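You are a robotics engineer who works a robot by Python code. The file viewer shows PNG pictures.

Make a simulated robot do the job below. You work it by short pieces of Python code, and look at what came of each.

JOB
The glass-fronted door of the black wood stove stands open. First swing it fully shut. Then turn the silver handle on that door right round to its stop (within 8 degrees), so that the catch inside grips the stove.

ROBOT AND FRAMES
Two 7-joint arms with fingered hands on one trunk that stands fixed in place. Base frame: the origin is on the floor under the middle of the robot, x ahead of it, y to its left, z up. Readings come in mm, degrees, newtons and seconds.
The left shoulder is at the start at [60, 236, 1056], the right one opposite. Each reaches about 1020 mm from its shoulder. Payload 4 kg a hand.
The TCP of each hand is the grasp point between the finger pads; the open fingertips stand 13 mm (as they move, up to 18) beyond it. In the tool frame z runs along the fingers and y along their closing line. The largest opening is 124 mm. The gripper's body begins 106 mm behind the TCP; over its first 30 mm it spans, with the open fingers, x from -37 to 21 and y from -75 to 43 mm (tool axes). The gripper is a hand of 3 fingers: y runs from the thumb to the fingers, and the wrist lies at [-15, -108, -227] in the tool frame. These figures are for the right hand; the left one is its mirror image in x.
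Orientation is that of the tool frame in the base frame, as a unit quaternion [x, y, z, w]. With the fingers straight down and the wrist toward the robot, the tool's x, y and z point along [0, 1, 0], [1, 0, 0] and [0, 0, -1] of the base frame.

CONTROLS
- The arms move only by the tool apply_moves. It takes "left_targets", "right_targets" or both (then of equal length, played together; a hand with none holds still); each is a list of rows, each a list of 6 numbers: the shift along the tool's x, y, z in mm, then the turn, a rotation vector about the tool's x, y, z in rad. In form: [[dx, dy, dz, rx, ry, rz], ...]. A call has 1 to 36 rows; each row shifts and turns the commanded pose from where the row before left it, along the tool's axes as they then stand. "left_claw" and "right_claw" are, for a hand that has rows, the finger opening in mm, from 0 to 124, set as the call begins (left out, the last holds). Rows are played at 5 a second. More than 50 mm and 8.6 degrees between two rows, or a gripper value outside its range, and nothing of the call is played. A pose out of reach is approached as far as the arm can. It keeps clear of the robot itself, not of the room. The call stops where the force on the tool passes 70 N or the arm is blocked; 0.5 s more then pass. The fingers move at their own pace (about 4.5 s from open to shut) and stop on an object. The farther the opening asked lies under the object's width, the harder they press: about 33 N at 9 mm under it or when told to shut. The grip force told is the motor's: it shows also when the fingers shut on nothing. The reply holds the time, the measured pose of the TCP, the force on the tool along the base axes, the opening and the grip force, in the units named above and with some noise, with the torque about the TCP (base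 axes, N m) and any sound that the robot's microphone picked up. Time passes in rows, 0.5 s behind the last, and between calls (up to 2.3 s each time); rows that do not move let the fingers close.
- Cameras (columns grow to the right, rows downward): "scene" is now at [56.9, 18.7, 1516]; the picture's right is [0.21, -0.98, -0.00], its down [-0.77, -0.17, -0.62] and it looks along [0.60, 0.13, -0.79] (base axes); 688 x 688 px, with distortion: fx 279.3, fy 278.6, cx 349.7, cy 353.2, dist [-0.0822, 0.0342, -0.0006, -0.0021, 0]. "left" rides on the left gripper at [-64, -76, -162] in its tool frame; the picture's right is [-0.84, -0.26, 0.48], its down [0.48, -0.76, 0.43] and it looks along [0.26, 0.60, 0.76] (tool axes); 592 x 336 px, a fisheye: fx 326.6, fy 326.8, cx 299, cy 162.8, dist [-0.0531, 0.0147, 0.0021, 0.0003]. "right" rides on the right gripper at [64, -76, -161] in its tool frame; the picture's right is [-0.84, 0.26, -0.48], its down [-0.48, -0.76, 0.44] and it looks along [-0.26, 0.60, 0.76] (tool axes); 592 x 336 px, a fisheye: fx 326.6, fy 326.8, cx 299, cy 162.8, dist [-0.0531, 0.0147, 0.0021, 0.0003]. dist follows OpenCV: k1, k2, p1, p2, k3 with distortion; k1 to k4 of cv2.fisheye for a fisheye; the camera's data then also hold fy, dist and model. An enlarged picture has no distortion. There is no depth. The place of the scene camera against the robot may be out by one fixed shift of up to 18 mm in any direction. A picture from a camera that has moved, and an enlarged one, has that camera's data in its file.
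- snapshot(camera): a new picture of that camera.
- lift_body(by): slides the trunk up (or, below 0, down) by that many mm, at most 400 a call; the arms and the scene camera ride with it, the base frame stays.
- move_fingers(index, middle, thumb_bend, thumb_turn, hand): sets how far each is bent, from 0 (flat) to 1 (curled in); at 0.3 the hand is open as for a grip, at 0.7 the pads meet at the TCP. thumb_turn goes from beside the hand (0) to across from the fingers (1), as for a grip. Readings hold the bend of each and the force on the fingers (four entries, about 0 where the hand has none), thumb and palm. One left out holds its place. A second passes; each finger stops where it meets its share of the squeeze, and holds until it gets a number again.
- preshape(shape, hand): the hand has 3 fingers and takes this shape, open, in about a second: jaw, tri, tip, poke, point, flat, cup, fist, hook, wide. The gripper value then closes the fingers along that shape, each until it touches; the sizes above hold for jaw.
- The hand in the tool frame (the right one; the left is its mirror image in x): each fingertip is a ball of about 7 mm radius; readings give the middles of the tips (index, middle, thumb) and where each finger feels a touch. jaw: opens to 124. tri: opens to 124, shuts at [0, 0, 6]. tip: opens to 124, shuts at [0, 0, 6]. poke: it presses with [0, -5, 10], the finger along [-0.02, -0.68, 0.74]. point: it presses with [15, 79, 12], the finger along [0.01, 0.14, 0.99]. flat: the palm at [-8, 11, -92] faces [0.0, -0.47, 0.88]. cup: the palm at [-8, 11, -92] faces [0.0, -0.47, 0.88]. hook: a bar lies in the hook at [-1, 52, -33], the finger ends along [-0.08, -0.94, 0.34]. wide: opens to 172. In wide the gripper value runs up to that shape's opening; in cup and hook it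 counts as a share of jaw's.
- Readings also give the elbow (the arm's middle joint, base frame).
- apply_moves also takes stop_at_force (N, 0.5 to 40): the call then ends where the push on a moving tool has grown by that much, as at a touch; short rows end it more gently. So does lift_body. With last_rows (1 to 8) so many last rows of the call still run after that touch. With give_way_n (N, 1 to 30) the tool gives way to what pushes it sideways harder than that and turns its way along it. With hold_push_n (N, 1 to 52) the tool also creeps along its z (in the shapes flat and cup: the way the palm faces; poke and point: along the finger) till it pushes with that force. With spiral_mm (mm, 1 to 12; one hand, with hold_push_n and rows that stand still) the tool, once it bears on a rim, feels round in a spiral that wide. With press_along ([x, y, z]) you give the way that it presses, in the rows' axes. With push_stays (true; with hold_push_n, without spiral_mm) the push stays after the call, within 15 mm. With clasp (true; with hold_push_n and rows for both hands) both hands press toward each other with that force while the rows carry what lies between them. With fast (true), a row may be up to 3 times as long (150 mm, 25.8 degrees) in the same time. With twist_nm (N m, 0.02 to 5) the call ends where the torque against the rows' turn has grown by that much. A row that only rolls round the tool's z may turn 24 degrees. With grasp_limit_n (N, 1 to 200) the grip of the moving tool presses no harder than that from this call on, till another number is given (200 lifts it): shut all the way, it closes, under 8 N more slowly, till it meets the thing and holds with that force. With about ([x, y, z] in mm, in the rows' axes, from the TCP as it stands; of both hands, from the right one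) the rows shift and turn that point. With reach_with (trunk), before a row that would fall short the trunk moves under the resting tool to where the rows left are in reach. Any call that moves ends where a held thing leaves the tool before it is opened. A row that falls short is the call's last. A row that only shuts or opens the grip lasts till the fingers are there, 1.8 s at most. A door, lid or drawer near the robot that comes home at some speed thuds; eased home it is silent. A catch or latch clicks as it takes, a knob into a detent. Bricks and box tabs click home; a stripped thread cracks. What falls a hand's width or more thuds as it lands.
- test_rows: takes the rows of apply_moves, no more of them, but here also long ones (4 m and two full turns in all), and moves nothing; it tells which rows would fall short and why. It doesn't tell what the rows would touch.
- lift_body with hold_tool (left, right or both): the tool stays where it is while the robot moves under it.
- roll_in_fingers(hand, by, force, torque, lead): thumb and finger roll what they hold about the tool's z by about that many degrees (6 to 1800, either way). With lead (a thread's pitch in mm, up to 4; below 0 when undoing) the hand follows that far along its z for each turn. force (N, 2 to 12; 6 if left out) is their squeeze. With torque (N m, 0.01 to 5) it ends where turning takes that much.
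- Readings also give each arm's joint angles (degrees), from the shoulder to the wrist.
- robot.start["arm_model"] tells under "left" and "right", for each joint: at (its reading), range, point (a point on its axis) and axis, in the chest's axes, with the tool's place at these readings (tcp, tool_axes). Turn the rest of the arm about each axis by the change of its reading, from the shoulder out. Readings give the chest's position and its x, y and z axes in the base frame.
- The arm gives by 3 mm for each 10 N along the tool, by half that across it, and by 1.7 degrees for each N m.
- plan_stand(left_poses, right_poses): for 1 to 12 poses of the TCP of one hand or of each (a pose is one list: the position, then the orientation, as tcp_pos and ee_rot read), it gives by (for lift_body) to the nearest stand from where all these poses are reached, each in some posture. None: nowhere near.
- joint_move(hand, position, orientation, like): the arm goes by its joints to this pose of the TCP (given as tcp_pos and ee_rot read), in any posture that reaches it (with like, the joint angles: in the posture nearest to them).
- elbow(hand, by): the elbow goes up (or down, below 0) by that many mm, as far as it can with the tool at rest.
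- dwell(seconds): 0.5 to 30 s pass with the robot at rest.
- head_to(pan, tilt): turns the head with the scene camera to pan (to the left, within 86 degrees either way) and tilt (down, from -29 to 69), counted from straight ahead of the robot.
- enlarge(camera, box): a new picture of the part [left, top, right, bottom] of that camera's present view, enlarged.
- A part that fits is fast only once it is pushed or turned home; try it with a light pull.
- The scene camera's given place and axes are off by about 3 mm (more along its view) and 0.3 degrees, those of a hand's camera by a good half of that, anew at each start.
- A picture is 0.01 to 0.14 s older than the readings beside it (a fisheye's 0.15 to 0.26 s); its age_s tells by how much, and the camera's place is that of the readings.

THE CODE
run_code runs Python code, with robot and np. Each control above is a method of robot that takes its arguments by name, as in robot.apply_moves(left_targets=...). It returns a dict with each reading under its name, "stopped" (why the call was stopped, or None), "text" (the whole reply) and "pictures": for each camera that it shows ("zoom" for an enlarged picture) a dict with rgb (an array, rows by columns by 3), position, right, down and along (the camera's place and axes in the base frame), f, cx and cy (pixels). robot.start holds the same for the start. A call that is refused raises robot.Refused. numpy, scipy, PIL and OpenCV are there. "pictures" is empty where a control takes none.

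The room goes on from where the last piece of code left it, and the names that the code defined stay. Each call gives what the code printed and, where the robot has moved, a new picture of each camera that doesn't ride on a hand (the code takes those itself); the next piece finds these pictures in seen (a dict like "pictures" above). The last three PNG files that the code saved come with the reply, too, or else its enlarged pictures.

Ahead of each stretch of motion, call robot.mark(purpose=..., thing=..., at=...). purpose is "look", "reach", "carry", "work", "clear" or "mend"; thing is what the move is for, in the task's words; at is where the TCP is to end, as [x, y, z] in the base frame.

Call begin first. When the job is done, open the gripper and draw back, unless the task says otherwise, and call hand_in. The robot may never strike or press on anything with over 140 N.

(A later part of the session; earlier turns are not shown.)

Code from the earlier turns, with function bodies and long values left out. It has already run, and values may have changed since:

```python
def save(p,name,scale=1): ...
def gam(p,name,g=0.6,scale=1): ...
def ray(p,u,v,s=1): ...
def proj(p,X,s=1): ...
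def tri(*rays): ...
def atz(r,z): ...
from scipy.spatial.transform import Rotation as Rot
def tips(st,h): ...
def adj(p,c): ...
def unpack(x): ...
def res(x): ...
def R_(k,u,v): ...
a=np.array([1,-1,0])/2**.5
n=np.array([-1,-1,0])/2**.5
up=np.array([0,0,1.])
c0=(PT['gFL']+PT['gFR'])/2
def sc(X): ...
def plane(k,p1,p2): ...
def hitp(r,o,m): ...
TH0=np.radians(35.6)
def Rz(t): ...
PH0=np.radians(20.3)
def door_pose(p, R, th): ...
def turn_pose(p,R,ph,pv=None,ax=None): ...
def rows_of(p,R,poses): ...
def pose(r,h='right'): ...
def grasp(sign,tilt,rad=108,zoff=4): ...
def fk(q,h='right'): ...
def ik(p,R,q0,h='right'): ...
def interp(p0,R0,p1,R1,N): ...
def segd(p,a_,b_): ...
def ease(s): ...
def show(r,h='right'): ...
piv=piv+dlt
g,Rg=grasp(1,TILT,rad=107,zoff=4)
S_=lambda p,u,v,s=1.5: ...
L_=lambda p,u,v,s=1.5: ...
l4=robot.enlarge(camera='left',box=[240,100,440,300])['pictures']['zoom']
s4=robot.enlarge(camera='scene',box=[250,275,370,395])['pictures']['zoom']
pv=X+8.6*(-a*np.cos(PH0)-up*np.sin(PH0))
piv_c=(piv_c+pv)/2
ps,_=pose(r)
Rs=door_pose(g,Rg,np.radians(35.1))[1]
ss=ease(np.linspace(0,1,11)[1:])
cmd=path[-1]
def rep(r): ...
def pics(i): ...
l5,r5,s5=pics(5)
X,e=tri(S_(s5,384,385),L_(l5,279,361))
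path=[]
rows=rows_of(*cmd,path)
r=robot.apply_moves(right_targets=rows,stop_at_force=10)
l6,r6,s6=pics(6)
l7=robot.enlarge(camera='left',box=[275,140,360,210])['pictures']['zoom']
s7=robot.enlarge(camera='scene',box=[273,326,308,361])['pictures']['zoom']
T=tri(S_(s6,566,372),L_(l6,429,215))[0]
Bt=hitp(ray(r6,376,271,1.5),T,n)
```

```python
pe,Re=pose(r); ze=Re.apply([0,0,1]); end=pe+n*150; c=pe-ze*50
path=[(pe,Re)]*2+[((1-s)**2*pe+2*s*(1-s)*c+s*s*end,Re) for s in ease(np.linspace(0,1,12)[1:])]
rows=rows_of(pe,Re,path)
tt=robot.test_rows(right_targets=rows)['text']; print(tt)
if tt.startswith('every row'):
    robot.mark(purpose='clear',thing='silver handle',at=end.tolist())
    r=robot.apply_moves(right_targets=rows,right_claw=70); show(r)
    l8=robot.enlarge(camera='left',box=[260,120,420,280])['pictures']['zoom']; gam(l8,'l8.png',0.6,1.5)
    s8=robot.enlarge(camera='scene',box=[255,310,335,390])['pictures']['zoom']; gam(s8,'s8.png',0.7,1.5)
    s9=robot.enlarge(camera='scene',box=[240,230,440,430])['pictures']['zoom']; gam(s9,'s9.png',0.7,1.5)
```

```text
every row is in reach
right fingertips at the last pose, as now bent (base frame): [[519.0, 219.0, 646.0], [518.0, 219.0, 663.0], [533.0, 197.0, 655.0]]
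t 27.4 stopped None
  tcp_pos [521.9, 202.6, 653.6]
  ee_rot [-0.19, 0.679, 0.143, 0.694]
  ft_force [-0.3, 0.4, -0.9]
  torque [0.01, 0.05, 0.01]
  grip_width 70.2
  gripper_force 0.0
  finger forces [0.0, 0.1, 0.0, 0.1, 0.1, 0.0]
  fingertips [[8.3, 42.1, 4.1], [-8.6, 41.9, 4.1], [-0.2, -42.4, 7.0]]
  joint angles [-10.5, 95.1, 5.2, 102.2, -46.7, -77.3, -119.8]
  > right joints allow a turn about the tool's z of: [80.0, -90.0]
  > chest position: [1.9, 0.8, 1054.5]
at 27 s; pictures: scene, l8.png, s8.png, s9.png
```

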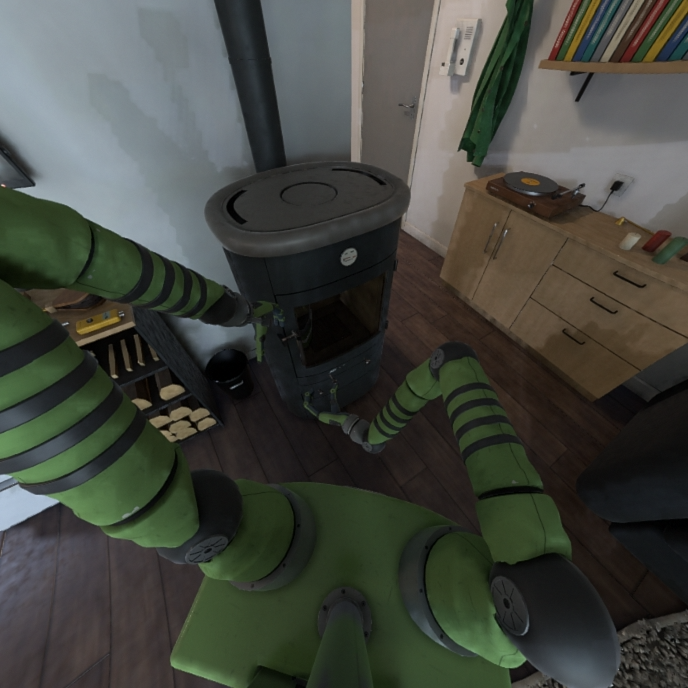

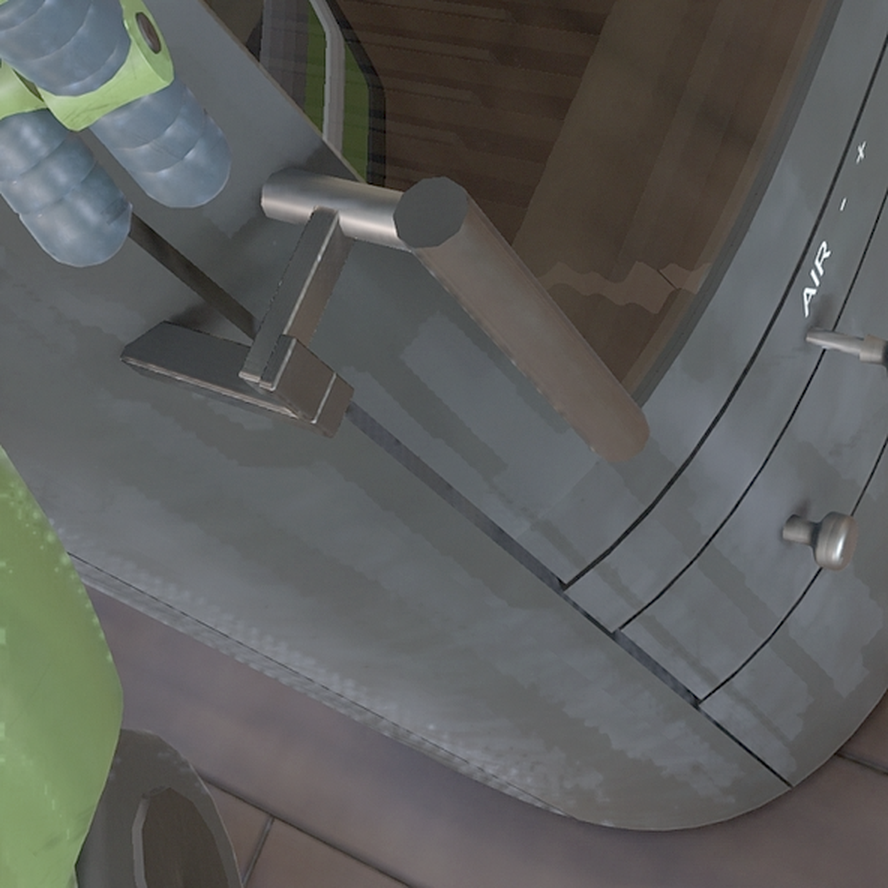

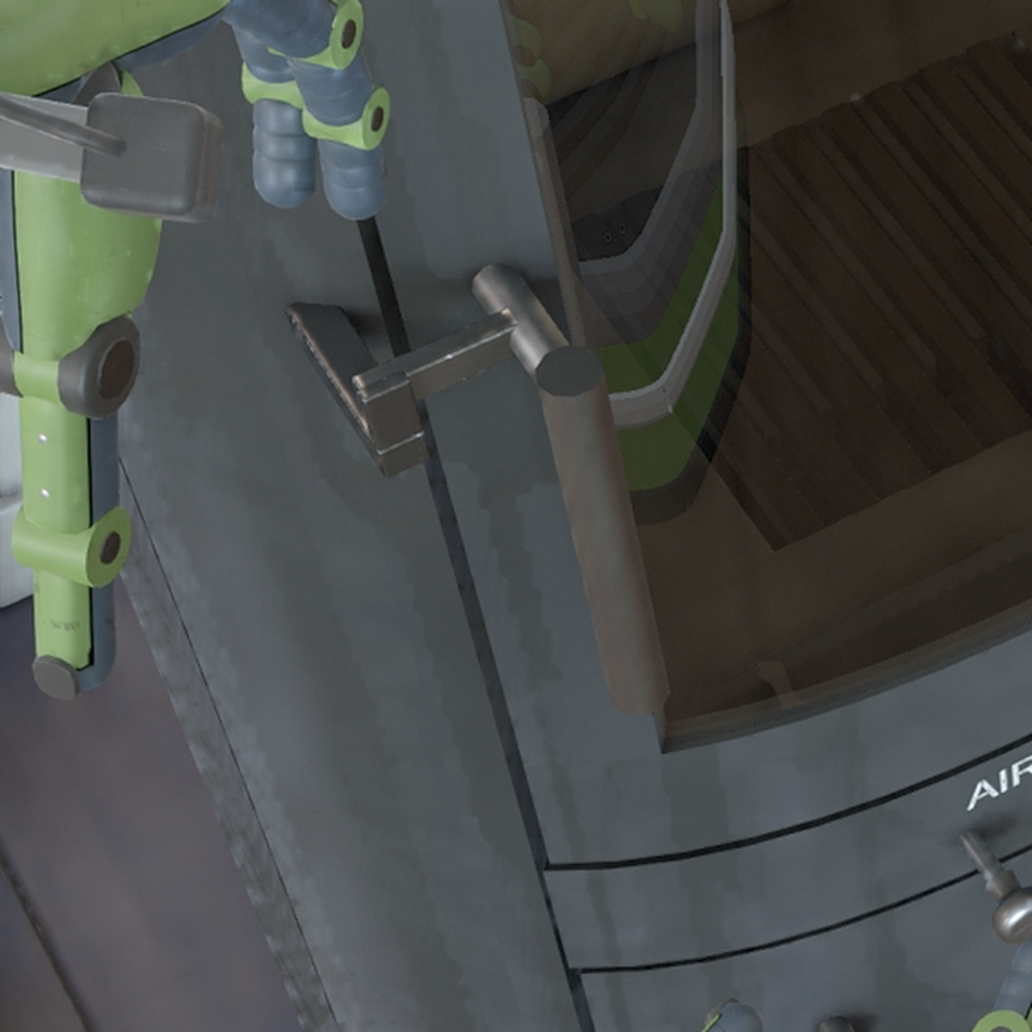

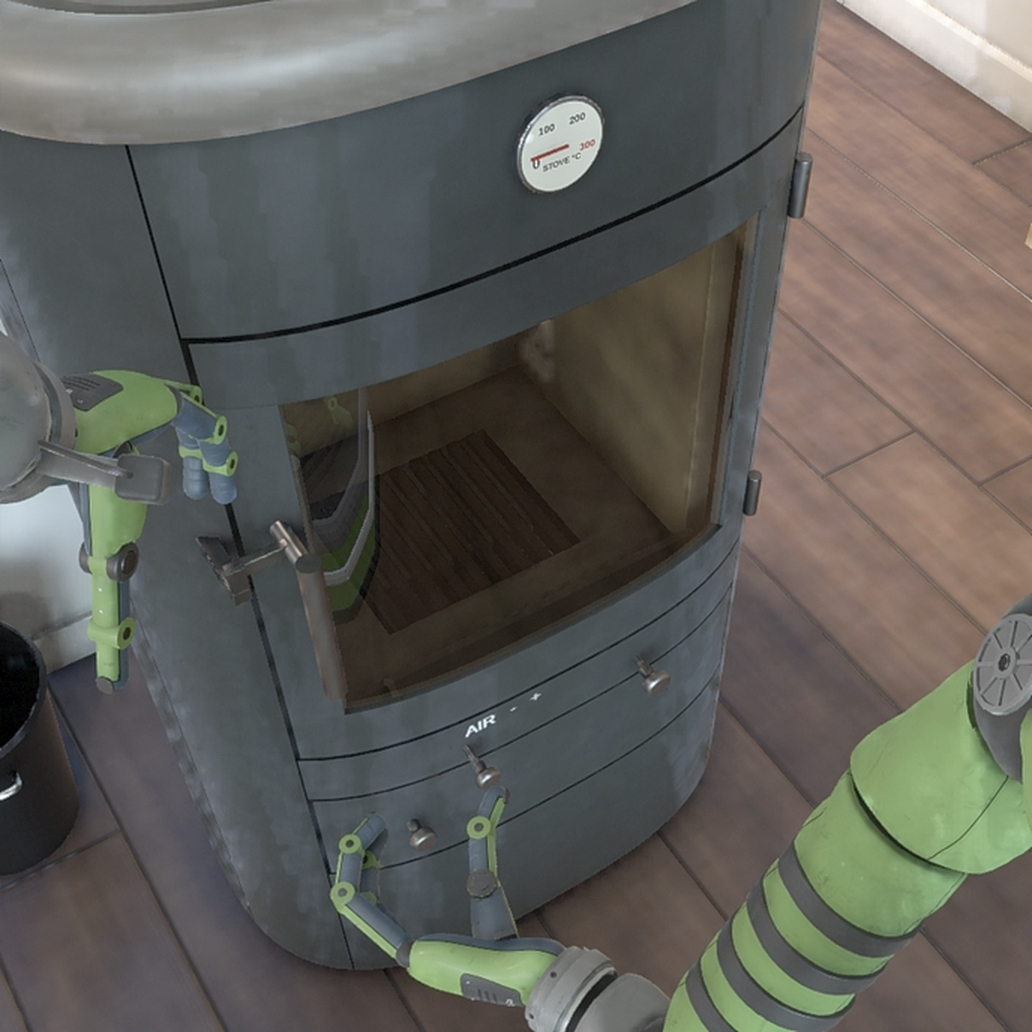

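Request:
hand_in()

```text
Handed in.
```

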